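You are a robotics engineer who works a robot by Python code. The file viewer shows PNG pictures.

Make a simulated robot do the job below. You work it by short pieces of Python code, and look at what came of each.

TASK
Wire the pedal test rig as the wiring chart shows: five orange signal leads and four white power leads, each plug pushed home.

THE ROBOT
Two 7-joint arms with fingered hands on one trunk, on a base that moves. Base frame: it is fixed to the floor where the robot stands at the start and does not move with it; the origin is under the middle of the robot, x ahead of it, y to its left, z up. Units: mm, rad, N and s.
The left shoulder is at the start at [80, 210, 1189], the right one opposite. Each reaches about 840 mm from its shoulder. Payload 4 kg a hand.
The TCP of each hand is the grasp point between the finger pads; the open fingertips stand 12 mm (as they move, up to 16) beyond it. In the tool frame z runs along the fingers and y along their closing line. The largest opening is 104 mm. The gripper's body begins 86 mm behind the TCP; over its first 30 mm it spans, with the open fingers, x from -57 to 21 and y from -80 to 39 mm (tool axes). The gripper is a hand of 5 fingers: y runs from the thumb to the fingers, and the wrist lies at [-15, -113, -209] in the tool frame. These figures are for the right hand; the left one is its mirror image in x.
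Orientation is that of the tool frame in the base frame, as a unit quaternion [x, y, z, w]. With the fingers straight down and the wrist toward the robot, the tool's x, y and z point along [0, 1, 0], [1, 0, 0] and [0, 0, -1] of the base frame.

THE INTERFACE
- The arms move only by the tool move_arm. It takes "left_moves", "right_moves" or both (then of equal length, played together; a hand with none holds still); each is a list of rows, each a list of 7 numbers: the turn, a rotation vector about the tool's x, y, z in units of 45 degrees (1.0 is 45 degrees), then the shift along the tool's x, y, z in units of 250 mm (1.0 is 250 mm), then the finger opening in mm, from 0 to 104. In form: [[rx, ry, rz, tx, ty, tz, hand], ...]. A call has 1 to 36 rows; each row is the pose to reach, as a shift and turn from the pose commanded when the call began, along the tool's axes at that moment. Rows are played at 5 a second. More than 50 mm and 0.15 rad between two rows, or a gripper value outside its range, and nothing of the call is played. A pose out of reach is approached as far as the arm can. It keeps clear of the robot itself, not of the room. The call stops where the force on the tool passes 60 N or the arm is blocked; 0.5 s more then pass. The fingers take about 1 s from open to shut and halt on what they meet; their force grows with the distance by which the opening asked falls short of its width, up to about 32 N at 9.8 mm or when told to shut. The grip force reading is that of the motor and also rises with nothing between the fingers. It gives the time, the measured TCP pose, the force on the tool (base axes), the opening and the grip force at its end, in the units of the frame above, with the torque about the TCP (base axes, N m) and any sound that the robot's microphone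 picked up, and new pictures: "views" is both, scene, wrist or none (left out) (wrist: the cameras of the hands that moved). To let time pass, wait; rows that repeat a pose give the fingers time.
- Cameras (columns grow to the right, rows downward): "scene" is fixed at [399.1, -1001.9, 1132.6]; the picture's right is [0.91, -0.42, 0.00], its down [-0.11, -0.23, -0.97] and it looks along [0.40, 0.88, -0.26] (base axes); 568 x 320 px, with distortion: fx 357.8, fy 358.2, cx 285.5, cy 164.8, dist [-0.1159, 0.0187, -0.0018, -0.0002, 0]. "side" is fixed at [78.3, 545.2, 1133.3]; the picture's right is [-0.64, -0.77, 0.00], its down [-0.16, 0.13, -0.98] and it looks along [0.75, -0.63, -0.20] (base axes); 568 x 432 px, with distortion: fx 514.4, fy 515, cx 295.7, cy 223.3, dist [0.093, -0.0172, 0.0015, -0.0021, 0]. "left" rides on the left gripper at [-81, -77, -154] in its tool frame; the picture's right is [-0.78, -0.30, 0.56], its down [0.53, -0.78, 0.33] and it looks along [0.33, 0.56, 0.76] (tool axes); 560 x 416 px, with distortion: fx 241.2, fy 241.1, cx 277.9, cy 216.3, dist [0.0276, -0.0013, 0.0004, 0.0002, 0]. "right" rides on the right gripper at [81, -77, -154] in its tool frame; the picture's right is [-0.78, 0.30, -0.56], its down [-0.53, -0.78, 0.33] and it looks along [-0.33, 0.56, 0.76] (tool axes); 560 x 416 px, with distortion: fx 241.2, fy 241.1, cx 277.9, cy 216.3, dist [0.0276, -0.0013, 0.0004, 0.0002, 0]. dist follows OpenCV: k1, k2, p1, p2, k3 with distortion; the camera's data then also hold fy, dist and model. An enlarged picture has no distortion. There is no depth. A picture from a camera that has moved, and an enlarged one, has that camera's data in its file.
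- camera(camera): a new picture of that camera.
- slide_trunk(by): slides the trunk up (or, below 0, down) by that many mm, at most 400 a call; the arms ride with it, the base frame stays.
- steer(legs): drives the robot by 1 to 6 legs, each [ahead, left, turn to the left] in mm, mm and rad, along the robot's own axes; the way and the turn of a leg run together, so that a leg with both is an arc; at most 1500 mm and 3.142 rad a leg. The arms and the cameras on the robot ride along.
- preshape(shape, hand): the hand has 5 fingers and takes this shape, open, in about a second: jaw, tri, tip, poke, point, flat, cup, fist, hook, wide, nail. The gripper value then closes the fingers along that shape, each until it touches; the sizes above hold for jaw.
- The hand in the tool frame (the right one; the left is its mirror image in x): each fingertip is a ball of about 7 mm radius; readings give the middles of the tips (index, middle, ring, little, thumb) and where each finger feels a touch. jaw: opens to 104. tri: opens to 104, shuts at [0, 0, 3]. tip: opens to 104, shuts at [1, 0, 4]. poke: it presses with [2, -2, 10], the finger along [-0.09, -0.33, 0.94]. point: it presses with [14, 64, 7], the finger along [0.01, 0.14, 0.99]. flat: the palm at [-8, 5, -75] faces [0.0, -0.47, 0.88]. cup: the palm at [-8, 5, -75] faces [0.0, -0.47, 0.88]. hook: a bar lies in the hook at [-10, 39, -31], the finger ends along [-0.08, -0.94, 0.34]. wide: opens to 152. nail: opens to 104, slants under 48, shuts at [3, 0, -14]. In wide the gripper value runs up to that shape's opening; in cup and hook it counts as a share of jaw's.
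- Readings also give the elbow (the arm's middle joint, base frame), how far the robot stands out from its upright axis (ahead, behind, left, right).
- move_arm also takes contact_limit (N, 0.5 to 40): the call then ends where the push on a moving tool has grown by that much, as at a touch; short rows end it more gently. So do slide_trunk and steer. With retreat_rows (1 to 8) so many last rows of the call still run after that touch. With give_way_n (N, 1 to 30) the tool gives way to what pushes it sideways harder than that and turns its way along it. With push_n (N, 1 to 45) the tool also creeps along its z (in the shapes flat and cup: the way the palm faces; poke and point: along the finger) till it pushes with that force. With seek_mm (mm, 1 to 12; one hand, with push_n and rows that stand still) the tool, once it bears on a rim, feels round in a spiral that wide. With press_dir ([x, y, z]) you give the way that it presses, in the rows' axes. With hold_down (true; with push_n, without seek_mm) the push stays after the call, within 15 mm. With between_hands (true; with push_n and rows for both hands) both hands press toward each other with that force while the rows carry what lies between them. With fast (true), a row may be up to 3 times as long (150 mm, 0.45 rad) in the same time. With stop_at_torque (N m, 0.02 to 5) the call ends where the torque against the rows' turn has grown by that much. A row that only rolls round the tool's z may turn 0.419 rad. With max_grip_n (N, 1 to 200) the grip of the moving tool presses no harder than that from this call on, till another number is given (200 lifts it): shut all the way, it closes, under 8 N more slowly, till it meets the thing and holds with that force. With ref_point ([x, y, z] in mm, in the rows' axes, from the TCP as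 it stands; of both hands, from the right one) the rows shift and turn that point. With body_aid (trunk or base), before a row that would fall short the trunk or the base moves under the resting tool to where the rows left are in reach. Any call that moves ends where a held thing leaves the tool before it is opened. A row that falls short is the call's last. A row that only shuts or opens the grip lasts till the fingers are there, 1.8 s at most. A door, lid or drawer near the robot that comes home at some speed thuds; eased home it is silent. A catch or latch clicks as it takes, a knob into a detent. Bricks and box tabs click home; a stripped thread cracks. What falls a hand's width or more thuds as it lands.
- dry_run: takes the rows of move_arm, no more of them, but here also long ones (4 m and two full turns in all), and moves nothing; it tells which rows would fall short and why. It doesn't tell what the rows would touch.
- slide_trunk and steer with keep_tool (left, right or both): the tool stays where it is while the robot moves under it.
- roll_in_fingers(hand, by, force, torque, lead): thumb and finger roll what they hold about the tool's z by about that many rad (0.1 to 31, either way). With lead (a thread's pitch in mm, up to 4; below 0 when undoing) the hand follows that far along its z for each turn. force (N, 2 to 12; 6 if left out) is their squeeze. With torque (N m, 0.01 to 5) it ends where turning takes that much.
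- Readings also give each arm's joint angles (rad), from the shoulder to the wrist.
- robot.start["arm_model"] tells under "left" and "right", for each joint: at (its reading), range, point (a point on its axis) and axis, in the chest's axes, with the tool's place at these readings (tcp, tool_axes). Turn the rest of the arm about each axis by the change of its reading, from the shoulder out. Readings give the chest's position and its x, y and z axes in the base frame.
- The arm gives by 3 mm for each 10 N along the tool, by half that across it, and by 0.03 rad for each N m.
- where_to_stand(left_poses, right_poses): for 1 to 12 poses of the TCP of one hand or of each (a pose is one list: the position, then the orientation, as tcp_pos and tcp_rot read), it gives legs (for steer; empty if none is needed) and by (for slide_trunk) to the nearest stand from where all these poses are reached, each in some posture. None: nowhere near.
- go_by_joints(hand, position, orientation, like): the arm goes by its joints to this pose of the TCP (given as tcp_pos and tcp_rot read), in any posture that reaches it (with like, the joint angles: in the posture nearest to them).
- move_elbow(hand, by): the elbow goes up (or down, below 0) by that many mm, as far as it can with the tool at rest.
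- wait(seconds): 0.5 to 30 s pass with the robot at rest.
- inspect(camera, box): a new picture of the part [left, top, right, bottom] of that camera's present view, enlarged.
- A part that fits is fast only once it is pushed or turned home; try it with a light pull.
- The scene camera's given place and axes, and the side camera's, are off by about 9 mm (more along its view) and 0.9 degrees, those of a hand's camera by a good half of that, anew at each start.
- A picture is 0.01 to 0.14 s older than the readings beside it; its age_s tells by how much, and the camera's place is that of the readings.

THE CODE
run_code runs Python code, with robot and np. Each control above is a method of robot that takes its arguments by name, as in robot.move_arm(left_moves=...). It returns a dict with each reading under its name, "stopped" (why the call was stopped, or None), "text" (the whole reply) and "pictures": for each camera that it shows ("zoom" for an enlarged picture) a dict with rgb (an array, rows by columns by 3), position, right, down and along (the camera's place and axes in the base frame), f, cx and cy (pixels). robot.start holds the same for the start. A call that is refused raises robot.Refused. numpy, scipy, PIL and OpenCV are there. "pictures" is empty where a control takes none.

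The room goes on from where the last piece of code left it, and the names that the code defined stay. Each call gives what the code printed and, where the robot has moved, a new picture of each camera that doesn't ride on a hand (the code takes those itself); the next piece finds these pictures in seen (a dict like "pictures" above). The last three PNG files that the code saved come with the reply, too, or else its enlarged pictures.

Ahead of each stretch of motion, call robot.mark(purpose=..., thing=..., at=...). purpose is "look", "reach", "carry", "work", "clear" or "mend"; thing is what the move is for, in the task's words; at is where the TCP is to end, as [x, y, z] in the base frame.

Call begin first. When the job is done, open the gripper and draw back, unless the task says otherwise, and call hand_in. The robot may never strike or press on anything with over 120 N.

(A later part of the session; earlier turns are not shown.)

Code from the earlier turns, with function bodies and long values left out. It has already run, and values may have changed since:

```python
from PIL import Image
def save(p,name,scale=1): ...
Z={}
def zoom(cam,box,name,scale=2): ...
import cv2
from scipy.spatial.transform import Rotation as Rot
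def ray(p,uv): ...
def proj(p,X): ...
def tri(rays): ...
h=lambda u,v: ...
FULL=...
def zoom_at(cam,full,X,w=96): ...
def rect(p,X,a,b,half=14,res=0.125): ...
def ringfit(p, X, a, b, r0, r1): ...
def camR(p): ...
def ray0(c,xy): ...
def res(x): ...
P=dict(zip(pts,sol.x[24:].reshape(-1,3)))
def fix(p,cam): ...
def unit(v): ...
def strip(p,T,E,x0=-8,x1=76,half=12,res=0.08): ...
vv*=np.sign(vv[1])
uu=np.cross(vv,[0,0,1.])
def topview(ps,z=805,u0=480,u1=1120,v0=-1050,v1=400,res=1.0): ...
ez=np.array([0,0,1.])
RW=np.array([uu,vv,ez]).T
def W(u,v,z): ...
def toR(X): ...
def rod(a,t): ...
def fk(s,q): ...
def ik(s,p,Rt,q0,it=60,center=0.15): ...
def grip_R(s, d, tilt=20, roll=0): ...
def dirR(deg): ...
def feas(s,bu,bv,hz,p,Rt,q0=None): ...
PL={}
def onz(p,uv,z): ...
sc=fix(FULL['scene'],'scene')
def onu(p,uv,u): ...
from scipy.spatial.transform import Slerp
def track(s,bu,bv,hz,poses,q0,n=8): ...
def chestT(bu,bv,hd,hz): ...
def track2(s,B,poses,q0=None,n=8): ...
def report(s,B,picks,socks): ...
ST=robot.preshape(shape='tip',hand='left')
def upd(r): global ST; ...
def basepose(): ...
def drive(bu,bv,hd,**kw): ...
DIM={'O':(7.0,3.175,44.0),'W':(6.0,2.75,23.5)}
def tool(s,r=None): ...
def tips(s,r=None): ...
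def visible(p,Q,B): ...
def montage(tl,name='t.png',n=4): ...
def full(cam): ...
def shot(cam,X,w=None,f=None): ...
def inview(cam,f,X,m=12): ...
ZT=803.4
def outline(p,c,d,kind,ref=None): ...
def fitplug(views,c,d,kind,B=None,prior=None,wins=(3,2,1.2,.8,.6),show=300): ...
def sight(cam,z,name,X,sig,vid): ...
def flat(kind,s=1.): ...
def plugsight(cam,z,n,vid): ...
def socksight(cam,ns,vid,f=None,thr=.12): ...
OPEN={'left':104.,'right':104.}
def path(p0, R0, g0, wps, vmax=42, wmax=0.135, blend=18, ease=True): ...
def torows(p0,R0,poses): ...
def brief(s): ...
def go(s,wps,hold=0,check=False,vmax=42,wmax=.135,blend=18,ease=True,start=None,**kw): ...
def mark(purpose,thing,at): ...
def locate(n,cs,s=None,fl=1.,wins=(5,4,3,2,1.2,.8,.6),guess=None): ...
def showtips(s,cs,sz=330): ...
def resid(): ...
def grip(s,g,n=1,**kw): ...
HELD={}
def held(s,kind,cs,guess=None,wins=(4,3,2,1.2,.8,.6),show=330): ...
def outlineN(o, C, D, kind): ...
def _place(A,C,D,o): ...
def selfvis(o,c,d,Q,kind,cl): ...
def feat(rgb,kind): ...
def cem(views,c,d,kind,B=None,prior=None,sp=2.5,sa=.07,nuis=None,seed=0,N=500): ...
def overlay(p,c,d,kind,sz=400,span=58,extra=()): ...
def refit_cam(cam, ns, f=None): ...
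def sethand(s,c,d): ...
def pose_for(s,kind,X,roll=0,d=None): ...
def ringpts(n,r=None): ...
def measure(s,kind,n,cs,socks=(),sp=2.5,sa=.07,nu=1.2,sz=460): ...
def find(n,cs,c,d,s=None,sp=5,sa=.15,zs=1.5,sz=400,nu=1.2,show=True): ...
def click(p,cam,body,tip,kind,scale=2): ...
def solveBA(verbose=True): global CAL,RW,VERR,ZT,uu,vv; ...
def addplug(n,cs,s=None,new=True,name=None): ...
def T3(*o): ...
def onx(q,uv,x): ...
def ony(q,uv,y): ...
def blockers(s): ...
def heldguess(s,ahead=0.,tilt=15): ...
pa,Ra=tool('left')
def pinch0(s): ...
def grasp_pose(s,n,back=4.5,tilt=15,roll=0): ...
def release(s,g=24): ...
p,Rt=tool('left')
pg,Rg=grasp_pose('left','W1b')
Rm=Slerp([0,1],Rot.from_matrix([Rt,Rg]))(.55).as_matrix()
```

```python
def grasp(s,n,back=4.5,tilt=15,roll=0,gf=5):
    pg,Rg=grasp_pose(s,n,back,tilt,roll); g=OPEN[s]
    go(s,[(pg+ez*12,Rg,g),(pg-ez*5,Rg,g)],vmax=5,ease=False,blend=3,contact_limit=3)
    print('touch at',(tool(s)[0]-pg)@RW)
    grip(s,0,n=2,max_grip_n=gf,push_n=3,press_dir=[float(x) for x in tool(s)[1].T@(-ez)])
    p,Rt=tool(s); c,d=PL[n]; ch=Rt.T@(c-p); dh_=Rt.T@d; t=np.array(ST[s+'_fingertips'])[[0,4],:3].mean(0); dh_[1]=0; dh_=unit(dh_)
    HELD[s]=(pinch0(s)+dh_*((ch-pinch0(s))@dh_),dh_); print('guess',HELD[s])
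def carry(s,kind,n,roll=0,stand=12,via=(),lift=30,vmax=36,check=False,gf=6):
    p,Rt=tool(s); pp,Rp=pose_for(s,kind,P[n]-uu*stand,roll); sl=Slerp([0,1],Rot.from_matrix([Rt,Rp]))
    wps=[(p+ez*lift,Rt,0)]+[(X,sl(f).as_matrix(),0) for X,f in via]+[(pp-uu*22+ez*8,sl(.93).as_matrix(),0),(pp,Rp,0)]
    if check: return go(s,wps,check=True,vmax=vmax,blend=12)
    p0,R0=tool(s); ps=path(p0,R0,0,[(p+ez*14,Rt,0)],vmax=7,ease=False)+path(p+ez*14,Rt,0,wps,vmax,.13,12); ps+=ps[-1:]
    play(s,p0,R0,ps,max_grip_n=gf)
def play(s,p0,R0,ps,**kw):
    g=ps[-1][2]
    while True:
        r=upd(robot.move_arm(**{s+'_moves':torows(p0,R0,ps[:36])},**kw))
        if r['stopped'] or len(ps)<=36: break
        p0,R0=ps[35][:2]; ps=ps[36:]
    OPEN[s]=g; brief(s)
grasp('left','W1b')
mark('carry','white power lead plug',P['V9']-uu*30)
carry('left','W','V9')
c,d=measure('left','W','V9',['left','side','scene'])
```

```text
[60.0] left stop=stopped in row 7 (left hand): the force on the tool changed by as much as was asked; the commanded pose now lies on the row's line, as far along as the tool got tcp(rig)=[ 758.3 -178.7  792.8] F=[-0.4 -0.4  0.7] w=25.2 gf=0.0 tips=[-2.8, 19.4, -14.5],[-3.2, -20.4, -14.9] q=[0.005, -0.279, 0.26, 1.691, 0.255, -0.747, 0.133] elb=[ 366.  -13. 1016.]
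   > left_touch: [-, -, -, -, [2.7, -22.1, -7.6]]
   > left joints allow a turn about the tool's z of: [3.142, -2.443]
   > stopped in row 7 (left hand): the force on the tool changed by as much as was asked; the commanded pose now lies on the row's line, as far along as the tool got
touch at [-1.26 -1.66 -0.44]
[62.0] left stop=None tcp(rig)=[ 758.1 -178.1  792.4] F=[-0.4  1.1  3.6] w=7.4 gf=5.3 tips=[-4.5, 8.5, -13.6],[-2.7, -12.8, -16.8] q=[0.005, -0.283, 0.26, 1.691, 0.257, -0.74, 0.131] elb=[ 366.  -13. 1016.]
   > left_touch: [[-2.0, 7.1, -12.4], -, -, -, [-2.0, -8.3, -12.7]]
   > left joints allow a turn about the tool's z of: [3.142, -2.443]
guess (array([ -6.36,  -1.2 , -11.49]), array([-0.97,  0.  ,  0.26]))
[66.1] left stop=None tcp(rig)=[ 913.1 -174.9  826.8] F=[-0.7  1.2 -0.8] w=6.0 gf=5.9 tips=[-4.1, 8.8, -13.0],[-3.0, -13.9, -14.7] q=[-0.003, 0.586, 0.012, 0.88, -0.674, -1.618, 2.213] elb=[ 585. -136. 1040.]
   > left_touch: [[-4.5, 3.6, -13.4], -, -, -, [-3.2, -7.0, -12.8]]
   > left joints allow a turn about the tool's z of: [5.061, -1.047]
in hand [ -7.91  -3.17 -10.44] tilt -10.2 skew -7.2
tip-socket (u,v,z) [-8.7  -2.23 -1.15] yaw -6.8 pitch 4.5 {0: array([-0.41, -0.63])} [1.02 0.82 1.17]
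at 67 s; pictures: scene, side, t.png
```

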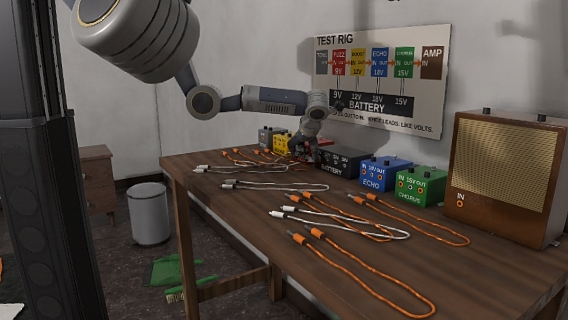

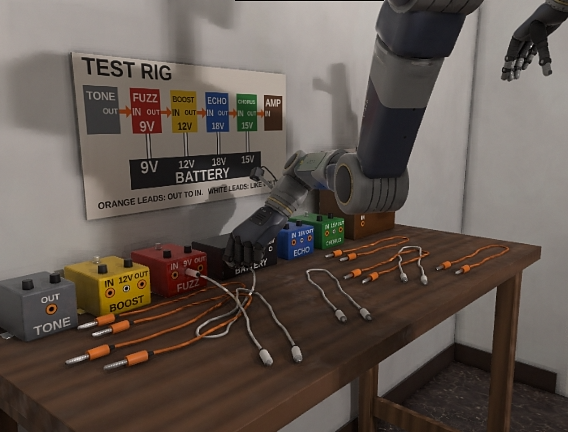

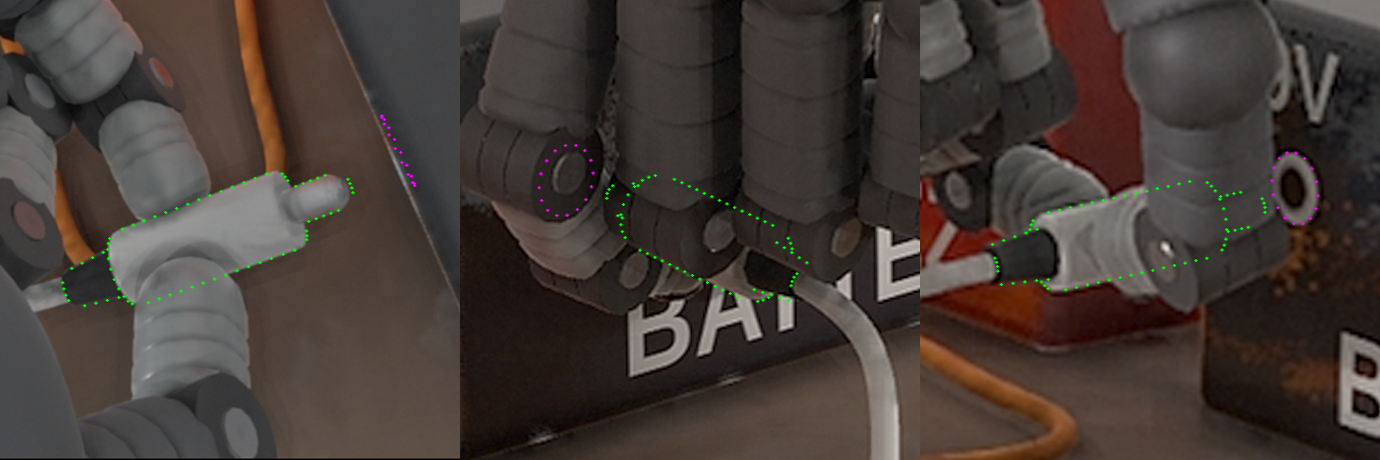

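```python
mark('work','white power lead plug into BATTERY 9V',P['V9']-uu*18)
p1,R1=pose_for('left','W',P['V9']-uu*5)
go('left',[(p1,R1,0)],max_grip_n=12,hold=2)
c,d=measure('left','W','V9',['left','side','scene'])
```

```text
[67.8] left stop=None tcp(rig)=[ 914.6 -177.2  830. ] F=[-0.2  0.3 -0.6] w=6.0 gf=5.2 tips=[-4.1, 8.8, -13.0],[-4.1, -13.1, -15.1] q=[0.002, 0.714, 0.052, 0.71, -0.648, -1.688, 2.262] elb=[ 611. -151. 1059.]
   > left_touch: [[-3.1, 3.5, -13.4], -, -, -, [-3.3, -6.6, -14.2]]
   > left joints allow a turn about the tool's z of: [4.712, -0.873]
in hand [ -8.81  -2.83 -11.39] tilt -6.8 skew -3.8
tip-socket (u,v,z) [-5.17  0.73  2.3 ] yaw 3.2 pitch 3.4 {0: array([-0.37,  0.37])} [1.01 1.14 1.25]
at 68 s; pictures: scene, side, t.png
```

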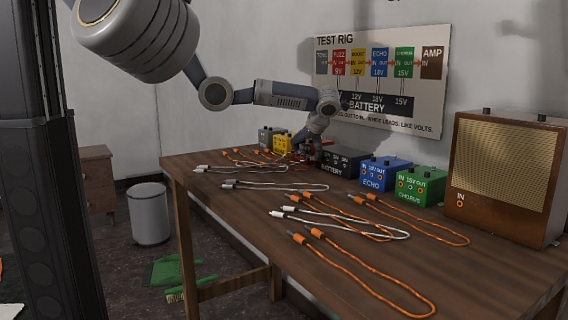

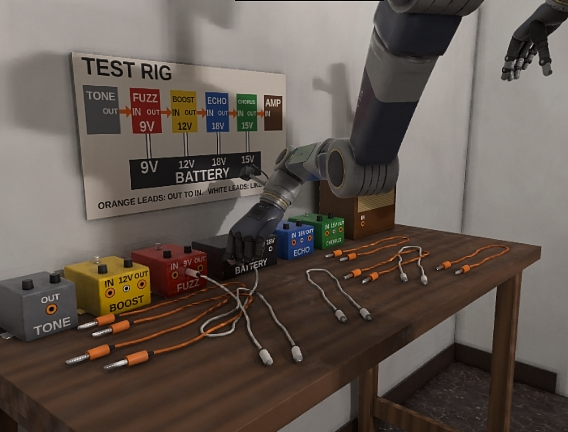

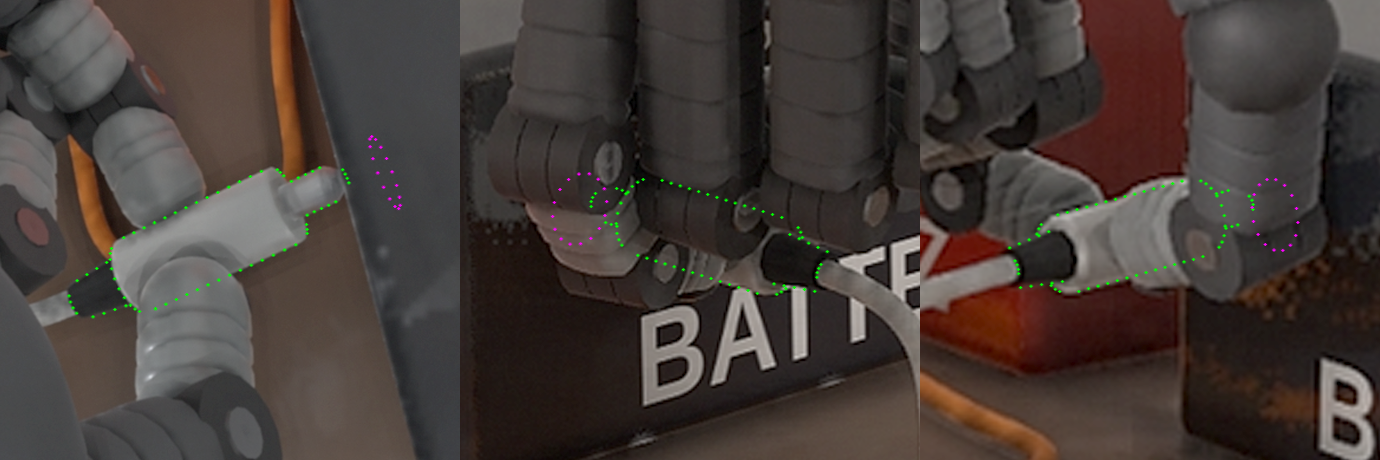

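```python
def enter(s,kind,n,c,d,depth,limit=4,gf=12,fixrot=0.,v=2.5):
    p,Rt=tool(s); tip=c+d*DIM[kind][2]; e=toR(tip-P[n]); Rg=Rt
    if fixrot:
        ax=np.cross(d,uu); Rg=Rot.from_rotvec(ax*fixrot).as_matrix()@Rt
    at=lambda X: X-Rg@(Rt.T@(tip-p))
    u1=min(max(e[0]*.55,-4),-2.) if e[0]<-2.5 else e[0]
    ps=path(p,Rt,0,[(at(P[n]+uu*u1),Rg,0)],vmax=4,wmax=.04,ease=False); ps+=path(ps[-1][0],Rg,0,[(at(P[n]+uu*depth),Rg,0)],vmax=v,ease=False)
    play(s,p,Rt,ps,contact_limit=limit,max_grip_n=gf); print('advanced',toR(tool(s)[0]-p))
enter('left','W','V9',c,d,9)
c,d=measure('left','W','V9',['left','side','scene'])
```

```text
[69.8] left stop=stopped in row 6 (left hand): the force on the tool changed by as much as was asked; the commanded pose now lies on the row's line, as far along as the tool got tcp(rig)=[ 924.1 -179.5  828.1] F=[ 0.4 -0.6  0. ] w=4.8 gf=9.8 tips=[-2.7, 9.1, -12.7],[-2.8, -11.7, -14.7] q=[0.01, 0.754, 0.052, 0.639, -0.649, -1.656, 2.278] elb=[ 621. -154. 1066.]
   > left_touch: [[-2.4, 3.9, -10.9], -, -, -, [-2.9, -7.5, -13.3]]
   > left joints allow a turn about the tool's z of: [4.363, -0.698]
   > stopped in row 6 (left hand): the force on the tool changed by as much as was asked; the commanded pose now lies on the row's line, as far along as the tool got
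advanced [ 9.55 -2.34 -1.9 ]
in hand [ -7.46  -1.6  -11.02] tilt -3.3 skew -2.9
tip-socket (u,v,z) [ 2.84 -0.25  1.19] yaw 4.0 pitch 6.9 {0: array([0.19, 0.28])} [0.7  0.92 1.18]
at 70 s; pictures: scene, side, t.png
```

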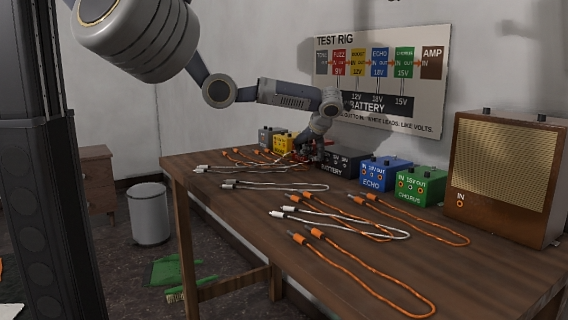

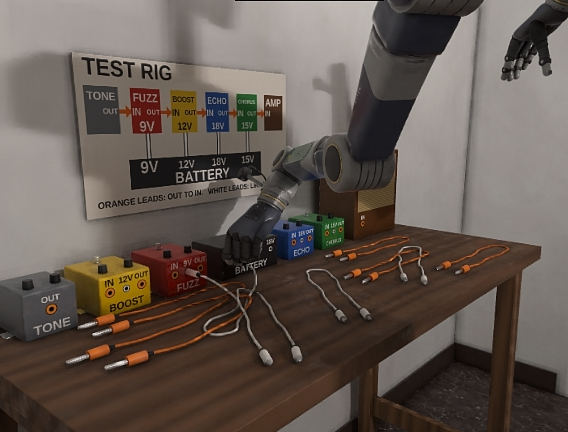

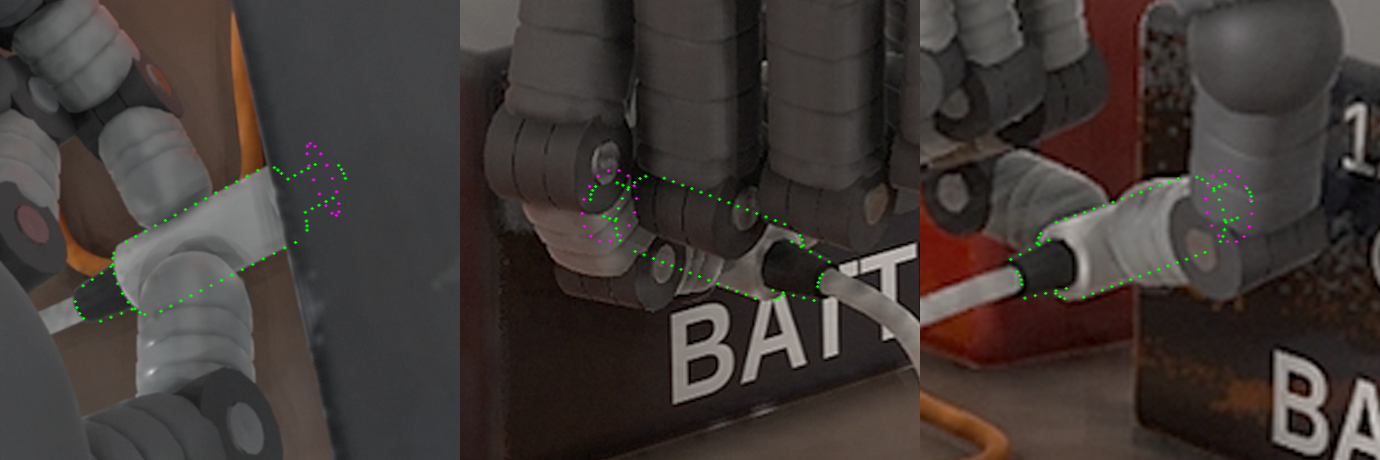

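```python
FULLD={'W':9.6,'O':30.}
def home(s,kind,n,c,d,extra=11,limit=19,gf=18,v=2.5):
    p,Rt=tool(s); m=(tips(s)[0]+tips(s)[4])/2; m=c+d*((m-c)@d); e=toR(m-P[n]); lat=-(e[1]*vv+e[2]*ez); dep=(c+d*DIM[kind][2]-P[n])@uu; rem=FULLD[kind]-dep
    print('lateral',toR(lat),'remaining',round(rem,1))
    ps=path(p,Rt,0,[(p+lat+uu*2,Rt,0)],vmax=v,ease=False); ps+=path(ps[-1][0],Rt,0,[(p+lat+uu*(rem+extra),Rt,0)],vmax=v,ease=False)
    play(s,p,Rt,ps,contact_limit=limit,max_grip_n=gf); print('advanced',toR(tool(s)[0]-p)); return 'snap' in ST['text']
home('left','W','V9',c,d)
c,d=measure('left','W','V9',['left','side','scene'])
```

```text
lateral [-0.    2.22  2.19] remaining 6.8
[72.1] left stop=None tcp(rig)=[ 933.9 -175.5  830. ] F=[-15.5  -2.1   0.1] w=4.4 gf=17.8 tips=[-3.6, 8.2, -12.5],[-0.5, -11.5, -16.0] q=[0.031, 0.815, 0.052, 0.538, -0.653, -1.623, 2.281] elb=[ 633. -159. 1077.]
   > left_touch: [[-1.6, 3.4, -10.2], -, -, -, [-2.6, -7.6, -12.4]]
   > left joints allow a turn about the tool's z of: [4.014, -0.349]
   > heard: snap
advanced [9.76 4.01 1.9 ]
in hand [ -4.01  -2.61 -11.24] tilt -8.7 skew -7.4
tip-socket (u,v,z) [9.62 0.44 0.28] yaw -0.5 pitch 1.0 {0: array([-0.86,  0.56])} [0.49 1.31 1.24]
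at 72 s; pictures: scene, side, t.png
```

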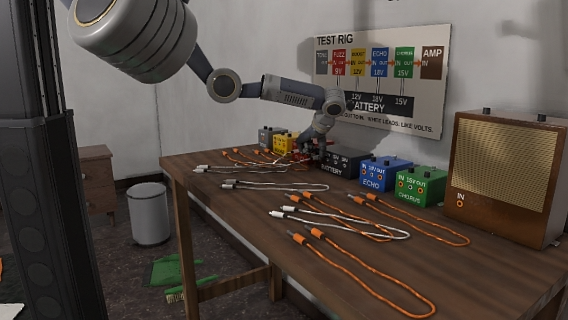

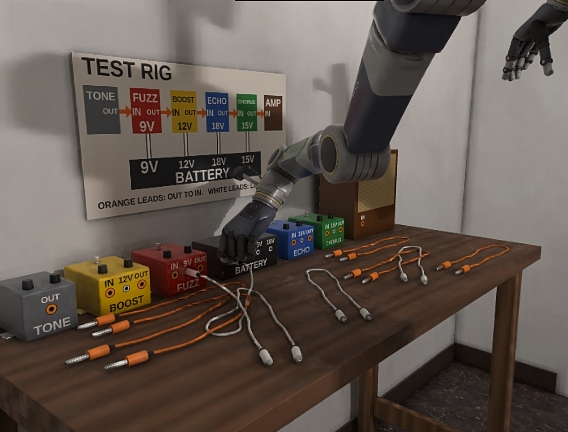

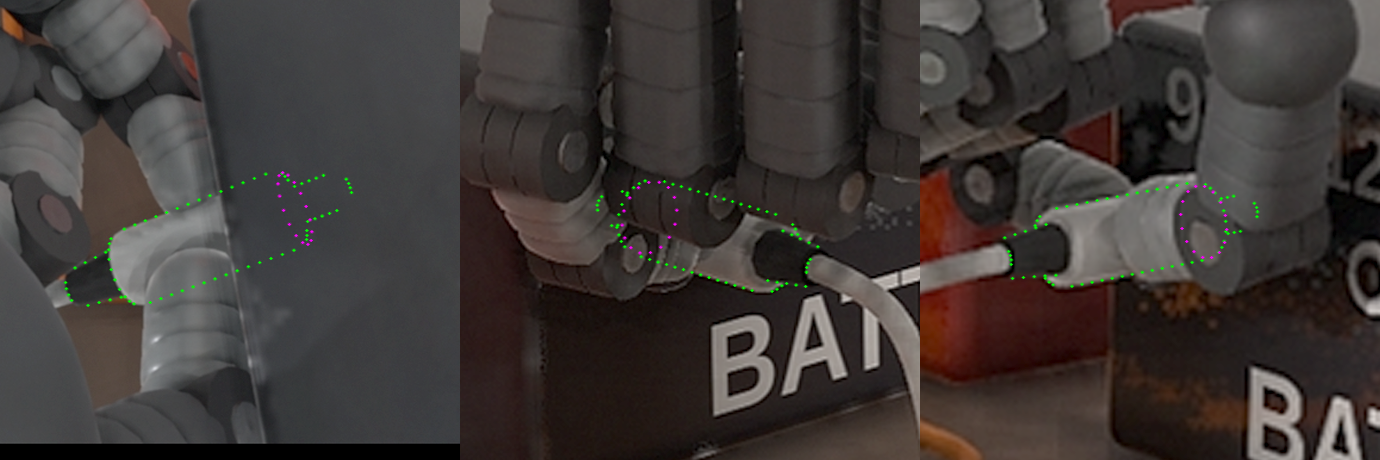

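```python
def pulltest(s,pull=2.5,k=.62):
    F=toR(ST[s+'_ft_force']); p,Rt=tool(s); go(s,[(p-uu*(max(-F[0],0)+pull)*k,Rt,0)],vmax=4,ease=False,hold=1)
def depth(s,kind,n,cs):
    c,d=measure(s,kind,n,cs); return (c+d*DIM[kind][2]-P[n])@uu
pulltest('left'); dp=depth('left','W','V9',['left','side','scene'])
if dp>9:
    p,Rt=tool('left'); mark('clear','white power lead plug',p+ez*60-uu*30); grip('left',24)
    go('left',[(p+ez*28-uu*8,Rt,24),(p+ez*70-uu*45,Rt,24)],blend=8)
zoom('side',[50,250,330,390],'s3'); zoom('scene',[180,115,360,215],'c3'); save(full('right'),'r.png',2)
```

```text
[73.0] left stop=None tcp(rig)=[ 931.9 -176.9  829.4] F=[ 0.  -1.6 -1.3] w=4.4 gf=17.7 tips=[-3.6, 8.2, -12.5],[-2.3, -12.2, -14.4] q=[0.023, 0.778, 0.051, 0.604, -0.653, -1.641, 2.272] elb=[ 626. -155. 1072.]
   > left_touch: [[-3.3, 4.1, -11.6], -, -, -, [-3.6, -7.4, -12.0]]
   > left joints allow a turn about the tool's z of: [4.363, -0.524]
in hand [ -6.51  -1.65 -12.22] tilt -7.7 skew -4.6
tip-socket (u,v,z) [9.69 1.39 1.71] yaw 2.2 pitch 2.5 {0: array([0.24, 0.9 ])} [0.46 1.28 1.16]
[74.5] left stop=None tcp(rig)=[ 931.4 -176.8  831.3] F=[ 0.1 -0.4  0.2] w=24.1 gf=0.0 tips=[-2.4, 19.0, -14.2],[-1.7, -20.1, -14.4] q=[0.023, 0.777, 0.052, 0.609, -0.653, -1.646, 2.271] elb=[ 626. -154. 1071.]
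   > left joints allow a turn about the tool's z of: [4.363, -0.524]
[76.4] left stop=None tcp(rig)=[ 885.8 -176.9  898.5] F=[ 0.7 -0.6  0.6] w=24.1 gf=0.0 tips=[-2.4, 19.0, -14.2],[-1.7, -20.1, -14.4] q=[-0.028, 0.627, 0.037, 1.075, -0.67, -1.925, 2.114] elb=[ 592. -145. 1045.]
   > left joints allow a turn about the tool's z of: [5.411, -1.222]
at 76 s; pictures: scene, side, s3.png, c3.png, r.png
```

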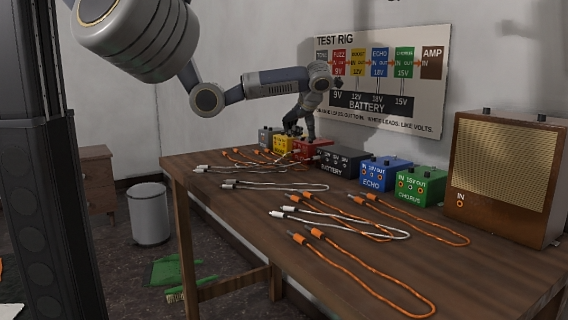

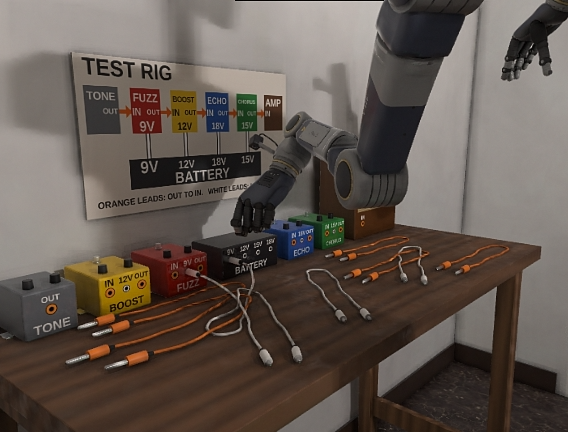

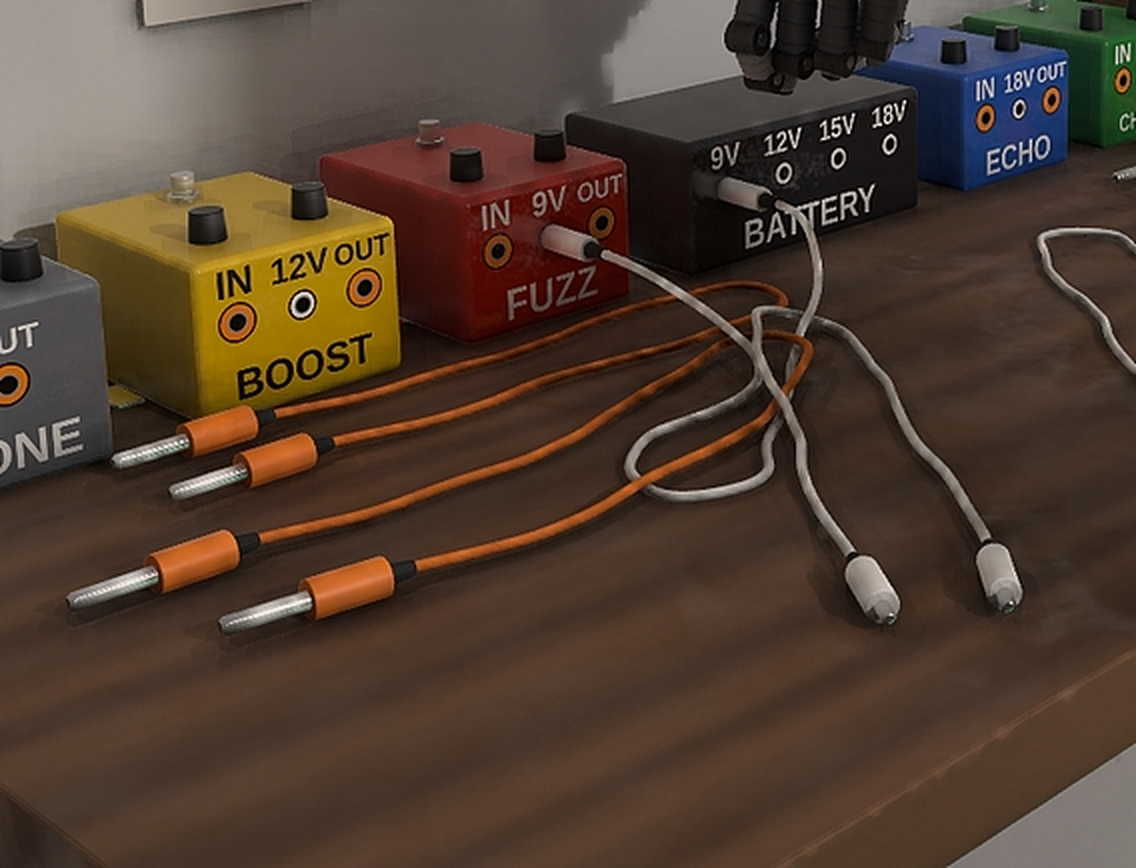

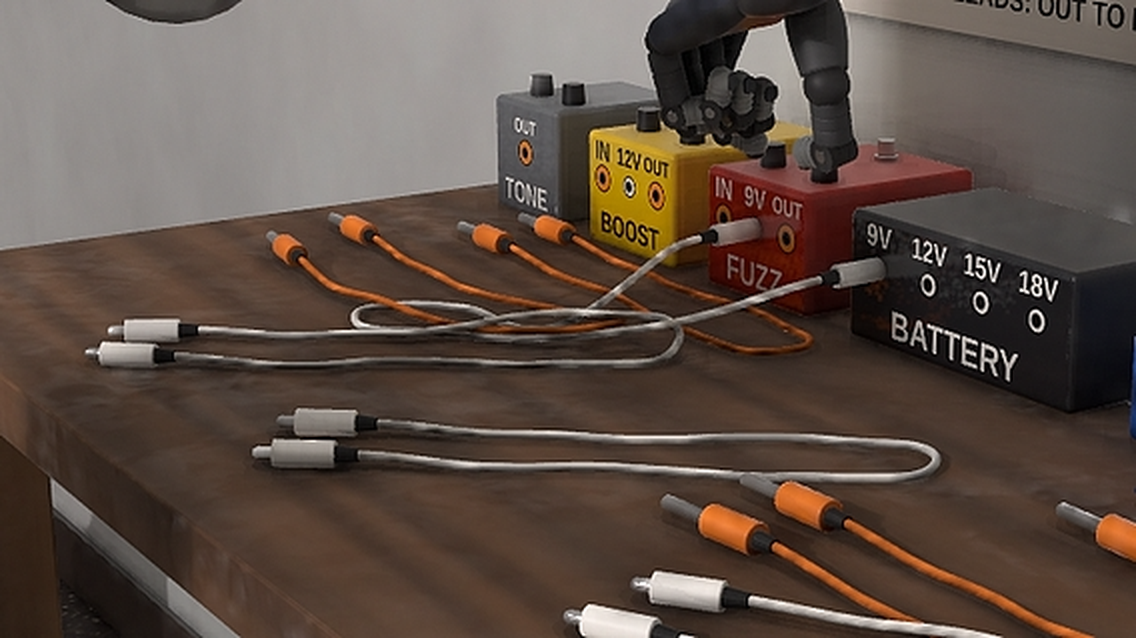

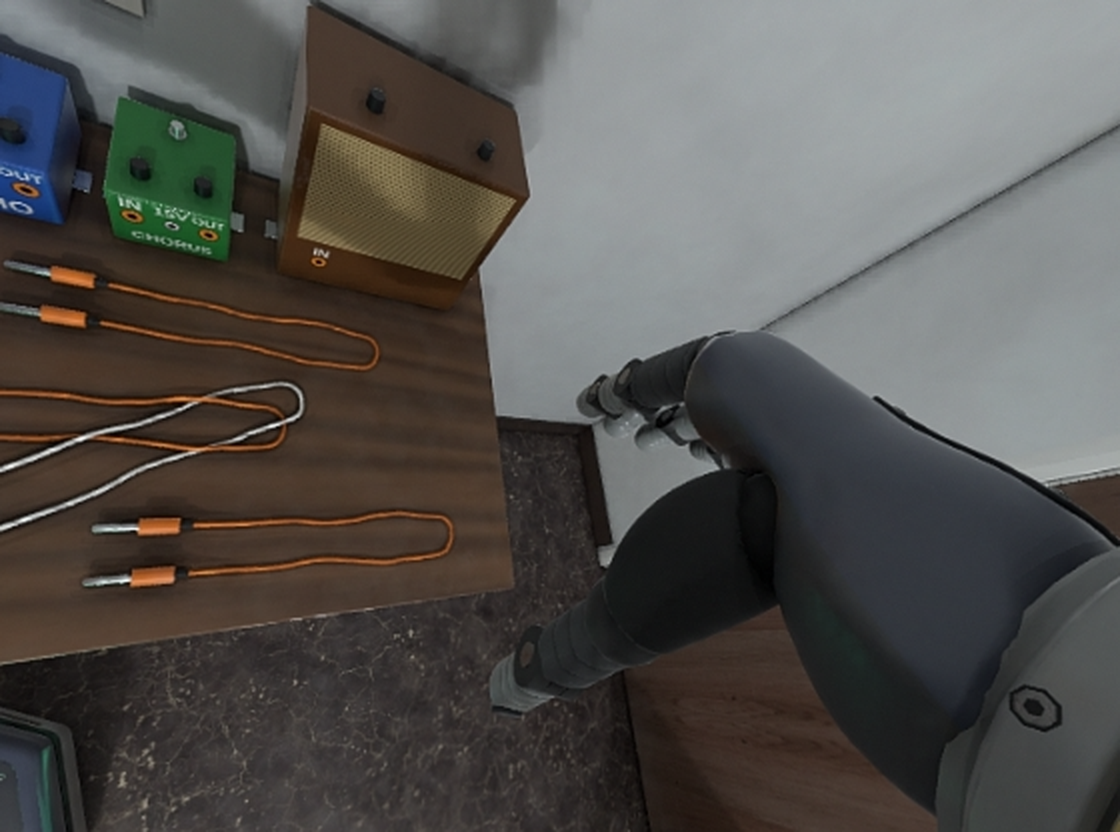

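```python
def torobot(X,r=None):
    x,y,t=(r or ST)['robot x, y, heading']; return rod(ez,-t)@(X-np.array([x,y,0]))
rf=fix(full('right'),'right'); r0=fix(FULL['right'],'right'); l0=fix(FULL['left'],'left')
for z in (200,300):
    print(z,[torobot(onz(rf,np.array(x)/2,z))[:2].round(0) for x in [(0,708),(62,725),(75,760),(85,830)]],[onz(r0,np.array(x)/2,z)[:2].round(0) for x in [(0,722),(52,737),(62,770),(66,830)]],[onz(l0,np.array(x)/2,z)[:2].round(0) for x in [(1118,762),(995,782),(983,828)]])
print('leg',[toR(tri([ray(sc,a_),ray(l0,np.array(b_)/2)])[0]) for a_,b_ in [((196,318),(760,640))]], [toR(onu(sc,x,585)) for x in [(173,185),(186,185),(187,318),(200,318)]])
tl=[]
for n,bp,tp in (('O2a',(198,560),(72,602)),('O2b',(352,586),(224,626)),('W2a',(868,580),(886,617)),('W2b',(998,568),(1008,605))):
    c,d=click(Z['s3'],'side',bp,tp,n[0]); tl+=find(n,['side','scene'],c,d,sz=200,show=False)
for n in ('O1a','O1b','W3a','W3b'): tl+=find(n,['side','scene'],*PL[n],sz=200,show=False)
montage(tl,n=8)
def needs(s,B,picks,socks,tilt=12):
    out=[];w=9
    c0,Rc=chestT(*B); home_=(c0+Rc@np.array([430,-230 if s=='right' else 230,-380.]),grip_R(s,Rc@np.array([0,1. if s=='right' else -1,0]),15)); qh=track2(s,B,[home_],n=5)[0]
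    for n in picks:
        q,e,mg,ps=track2(s,B,[grasp_pose(s,n)],qh,n=5); out.append(f'{n}:{mg if e<2 else -e/100:.2f}')
    for n,ro in socks:
        q,e,mg,ps=track2(s,B,[(P[n]-uu*8-ez*10,grip_R(s,uu,tilt,ro))],qh,n=5); out.append(f'{n}{ro}:{mg if e<2 else -e/100:.2f}')
    print(B,' '.join(out))
for B in ((270,100,40,110),(300,60,45,110),(250,150,40,110),(230,200,35,60),(250,150,55,110),(250,150,40,40)):
    needs('right',B,['O1a','O2b','W2a','W2b','O4b'],[('TO',-15),('BI',-15),('BP',-30),('FI',30),('FO',-30),('V12',-30),('EI',0)])
```

```text
200 [array([267., -25.]), array([ 267., -106.]), array([ 232., -152.]), array([ 161., -223.])] [array([271., -54.]), array([ 270., -115.]), array([ 240., -152.]), array([ 185., -201.])] [array([275., -41.]), array([284.,  89.]), array([244., 134.])]
300 [array([280., -40.]), array([ 280., -115.]), array([ 248., -157.]), array([ 183., -221.])] [array([286., -68.]), array([ 284., -124.]), array([ 257., -157.]), array([ 207., -202.])] [array([293., -30.]), array([301.,  87.]), array([265., 128.])]
leg [array([600.61, 208.23,  97.22])] [array([585.  , 237.55, 699.12]), array([585.  ,  75.06, 745.61]), array([585.  , 242.11,  84.54]), array([585.  ,  58.09, 212.26])]
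O2a [827.31 182.03 806.88] yaw 88.4 pitch 0.3 moved [ 0.4   1.76 -0.09] {} [0.94 0.97]
O2b [769.31 157.89 807.  ] yaw 81.9 pitch 0.1 moved [0.   1.71 0.02] {} [0.94 0.99]
W2a [636.81  39.83 805.84] yaw 149.0 pitch 0.3 moved [-5.57  3.74 -0.13] {} [1.47 1.06]
W2b [610.6   4.2 806. ] yaw 139.0 pitch 0.6 moved [-4.28  4.51  0.02] {} [1.48 0.98]
O1a [929.24 114.72 807.03] yaw 89.9 pitch 0.6 moved [ 2.01 -0.25  0.13] {} [0.86 1.07]
O1b [885.52 115.17 806.96] yaw 89.5 pitch 0.6 moved [ 2.17 -0.14  0.1 ] {} [0.91 0.96]
W3a [ 646.81 -151.76  805.97] yaw 141.9 pitch 0.7 moved [-1.57  0.4  -3.38] {} [1.4  1.12]
W3b [ 619.78 -186.35  806.1 ] yaw 141.7 pitch 0.7 moved [-1.68  0.48 -3.2 ] {} [1.34 1.18]
(270, 100, 40, 110) O1a:0.82 O2b:0.67 W2a:0.42 W2b:0.44 O4b:0.13 TO-15:0.44 BI-15:0.42 BP-30:0.52 FI30:-5.09 FO-30:0.58 V12-30:0.64 EI0:0.57
(300, 60, 45, 110) O1a:0.78 O2b:0.61 W2a:0.52 W2b:0.57 O4b:0.14 TO-15:0.36 BI-15:0.34 BP-30:0.46 FI30:-4.61 FO-30:0.52 V12-30:0.59 EI0:0.59
(250, 150, 40, 110) O1a:0.77 O2b:0.69 W2a:0.29 W2b:0.29 O4b:-1.51 TO-15:0.47 BI-15:0.48 BP-30:0.57 FI30:0.41 FO-30:0.65 V12-30:0.53 EI0:-0.09
(230, 200, 35, 60) O1a:0.77 O2b:0.73 W2a:0.11 W2b:0.09 O4b:-3.30 TO-15:0.40 BI-15:0.41 BP-30:0.49 FI30:0.42 FO-30:0.60 V12-30:0.27 EI0:-1.01
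(250, 150, 55, 110) O1a:0.64 O2b:0.65 W2a:0.17 W2b:0.17 O4b:-3.23 TO-15:0.42 BI-15:0.49 BP-30:0.55 FI30:0.46 FO-30:0.55 V12-30:0.34 EI0:-2.65
(250, 150, 40, 40) O1a:0.74 O2b:0.68 W2a:0.10 W2b:0.10 O4b:0.05 TO-15:0.26 BI-15:0.28 BP-30:0.36 FI30:0.26 FO-30:0.44 V12-30:0.57 EI0:0.46
at 76 s; pictures: t.png
```

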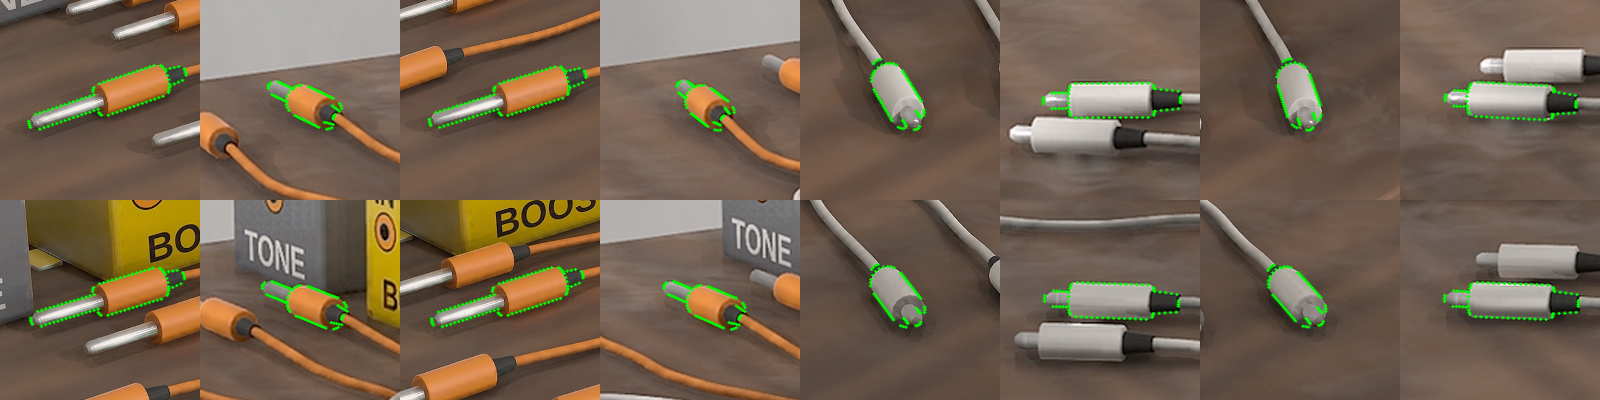

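```python
def drive2(pts_,**kw):
    x,y,t=basepose(); legs=[]
    for bu,bv,hd in pts_:
        T=W(bu,bv,0); th=np.arctan2(uu[1],uu[0])+np.radians(hd)-t; d=rod(ez,-t)@np.array([T[0]-x,T[1]-y,0]); k=1 if abs(th)<1e-6 else (th/2)/np.sin(th/2); d=rod(ez,-th/2)@d*k
        legs.append([float(d[0]),float(d[1]),float(th)]); x,y,t=T[0],T[1],t+th
    r=upd(robot.steer(legs=legs,**kw)); x,y,t=basepose(); print('drive',r['stopped'],toR([x,y,0]),np.degrees(t-np.arctan2(uu[1],uu[0])).round(1))
pg,Rg=grasp_pose('right','O1b'); mark('reach','orange signal lead plug',pg)
drive2([(255,-30,5),(252,145,40)])
upd(robot.preshape(shape='nail',hand='right')); OPEN['right']=ST['right_gripper_width']; brief('right'); brief('left')
save(full('right'),'r.png',2)
```

```text
drive None [244.97 149.13   0.  ] 39.7
[81.6] right stop=None tcp(rig)=[ 819.5  243.9 1223.3] F=[ 1.3 -0.   0.6] w=97.6 gf=0.0 tips=[-0.1, 57.5, 2.2],[0.5, -59.7, 2.2] q=[0.747, 1.194, -0.539, 1.785, 0.803, -2.016, 0.332] elb=[ 718.    9. 1172.]
[81.6] left stop=None tcp(rig)=[432.1 723.7 899.4] F=[-0.7 -0.7 -0.6] w=24.1 gf=0.0 tips=[-2.4, 19.0, -14.2],[-1.7, -20.1, -14.4] q=[-0.028, 0.625, 0.037, 1.075, -0.67, -1.925, 2.114] elb=[ 302.  455. 1043.]
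at 82 s; pictures: scene, side, r.png
```

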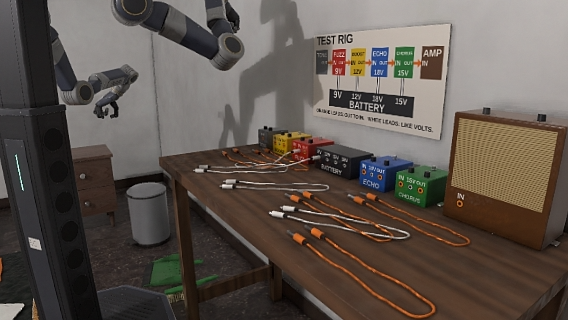

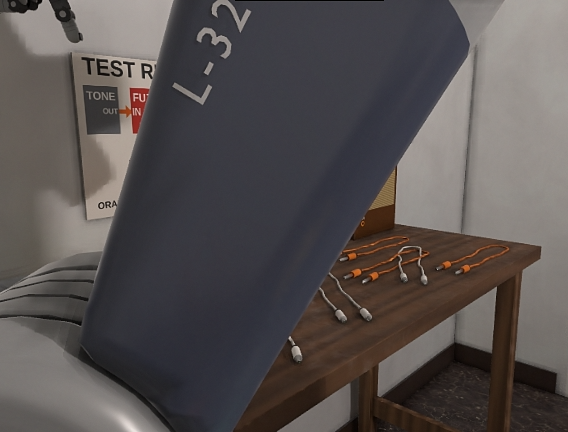

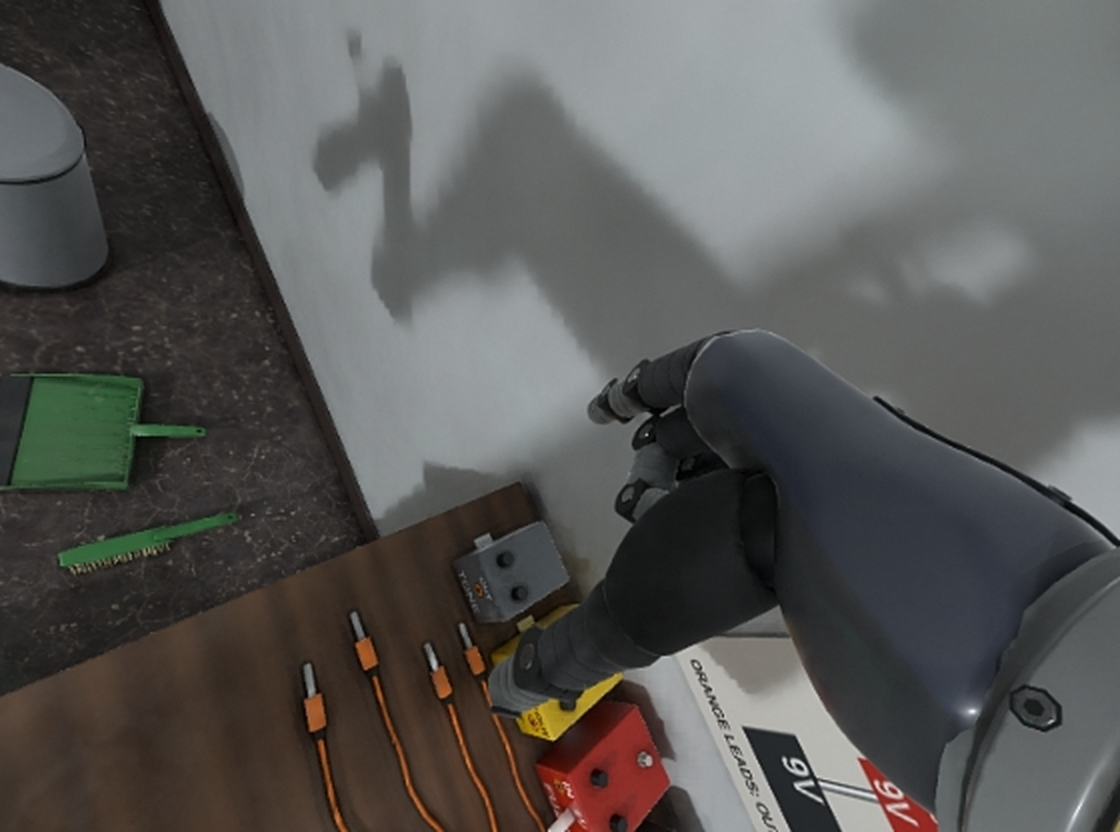

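```python
tl=addplug('O1b',['right'],'right',name='O1bc')+addplug('O2a',['right','scene'],'right',new=False)+addplug('O2b',['right','scene'],'right',new=False)
def chest(): 
    U,_,Vt=np.linalg.svd(np.array(ST['chest axes']).T); return np.array(ST['chest position']),U@Vt
c0,Rc=chest()
x,Rl,ps,_=fk('left',[0.05,-0.22,0.15,0.85,-0.5,-0.55,1.9]); print(x,ps[3],ps[5]); pl_,Rl_=c0+Rc@x,Rc@Rl; print(toR(pl_))
def both(lw,rw,check=False,**kw):
    out={};N=0
    for s,w in (('left',lw),('right',rw)):
        p0,R0=tool(s); out[s]=(p0,R0,path(p0,R0,OPEN[s],w)); N=max(N,len(out[s][2]))
    rows={s+'_moves':torows(p0,R0,ps+ps[-1:]*(N-len(ps))) for s,(p0,R0,ps) in out.items()}
    if check: print(N,robot.dry_run(**rows)['text']); return
    upd(robot.move_arm(**rows,**kw)); OPEN['left']=lw[-1][2]; OPEN['right']=rw[-1][2]; brief('left'); brief('right')
pg,Rg=grasp_pose('right','O1b'); print(toR(pg))
lw=[(pl_,Rl_,24)]; rw=[(pg+ez*110-uu*25,Rg,24),(pg+ez*32-uu*3,Rg,24)]
both(lw,rw,check=True)
```

```text
right O1b [-3.11  1.57 -2.56] [1.16]
right O2a [-3.4   1.66 -1.59] [1.29]
scene O2a [ 0.16 -0.02  0.17] [1.01]
right O2b [-3.39  1.69 -1.84] [1.27]
scene O2b [0.05 0.01 0.08] [1.01]
[ 218.77  288.01 -750.74] [  -8.54  205.18 -289.13] [ 180.82  249.68 -518.39]
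[233.6  508.37 547.83]
[886.68 110.65 793.24]
13 every row is in reach
left fingertips at the last pose, as now bent (base frame): [[134.0, 553.0, 553.0], [134.0, 534.0, 591.0], [123.0, 521.0, 598.0], [116.0, 512.0, 603.0], [163.0, 530.0, 567.0]]
right fingertips at the last pose, as now bent (base frame): [[911.0, 258.0, 824.0], [853.0, 228.0, 869.0], [853.0, 210.0, 873.0], [854.0, 198.0, 877.0], [795.0, 241.0, 824.0]]
at 88 s; pictures: scene, side, 391_zoom.png, 393_zoom.png, 394_zoom.png
```

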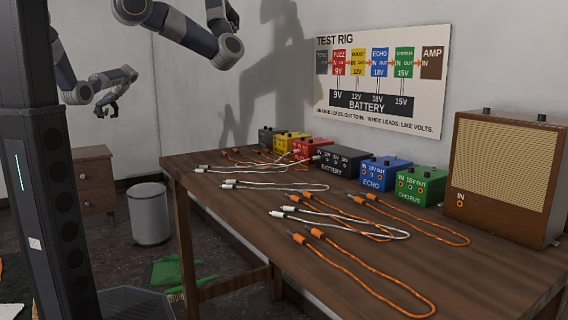

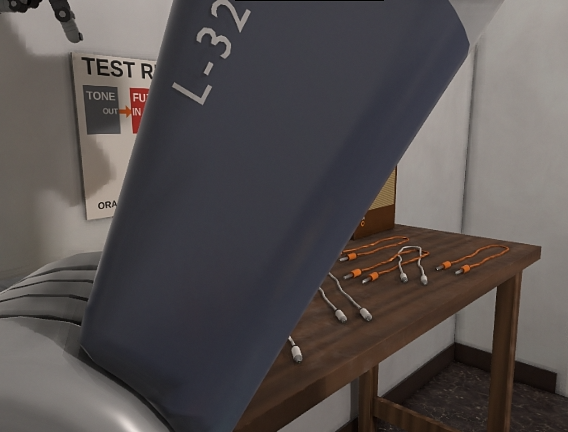

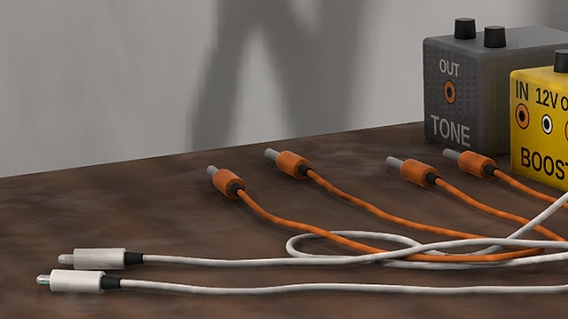

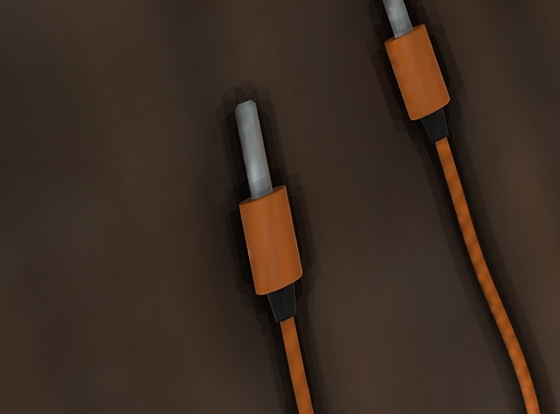

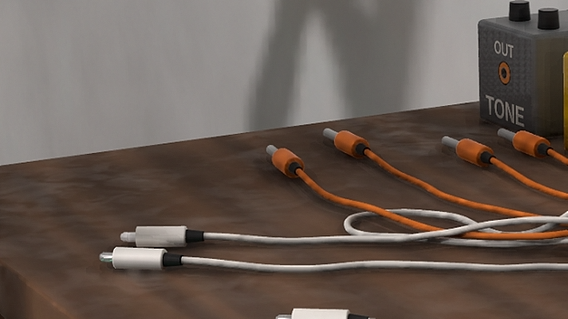

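```python
solveBA(); f=full('left'); im=cv2.resize(f['rgb'],None,fx=2,fy=2); q=fix(f,'left')
for X in (pl_,np.r_[pl_[:2],0]):
    if (X-q['position'])@q['along']>0: uv=proj(q,X)*2; cv2.circle(im,(int(uv[0]),int(uv[1])),8,(255,0,255),2); print(uv)
Image.fromarray(im).save('l.png')
```

```text
cost 51.5 611 ZT 799.99 yaw 9.16
left [6.56 2.55 5.22] [-0.31 -0.13 -0.08] sd [0.71 0.68 0.62]
right [-1.79  0.03  0.41] [ 0.12 -0.14 -0.02] sd [0.82 1.   0.8 ]
side [ 1.31 -4.48  5.89] [-0.05  0.05 -0.21] sd [1.3  0.71 0.67]
scene [ 1.4   2.09 -2.97] [-0.73 -0.11 -0.02] sd [1.56 0.64 0.76]
views [(('left', 0), [-0.1, 0.3, 0.4], [-1.1, -1.1, -1.2]), (('right', 1), [-0.6, -0.2, 0.3], [-1.0, -0.9, 0.4]), (('left', 1), [0.5, 0.4, 0.9], [-1.5, 1.6, 1.0]), (('left', 2), [1.2, -0.0, 0.0], [-0.3, 1.3, 0.9]), (('left', 3), [-0.6, -0.3, -0.6], [1.5, -0.7, -0.2]), (('left', 4), [-0.7, -0.2, -0.5], [0.7, -1.4, -0.7]), (('right', 5), [0.5, 0.1, 0.1], [-0.4, 2.6, -1.1])]
sockets u 949.62 z 841.9 v0 185.55 sd [0.63 0.7  0.42]
[456.09 581.47]
[604.3  624.98]
at 90 s; pictures: l.png
```

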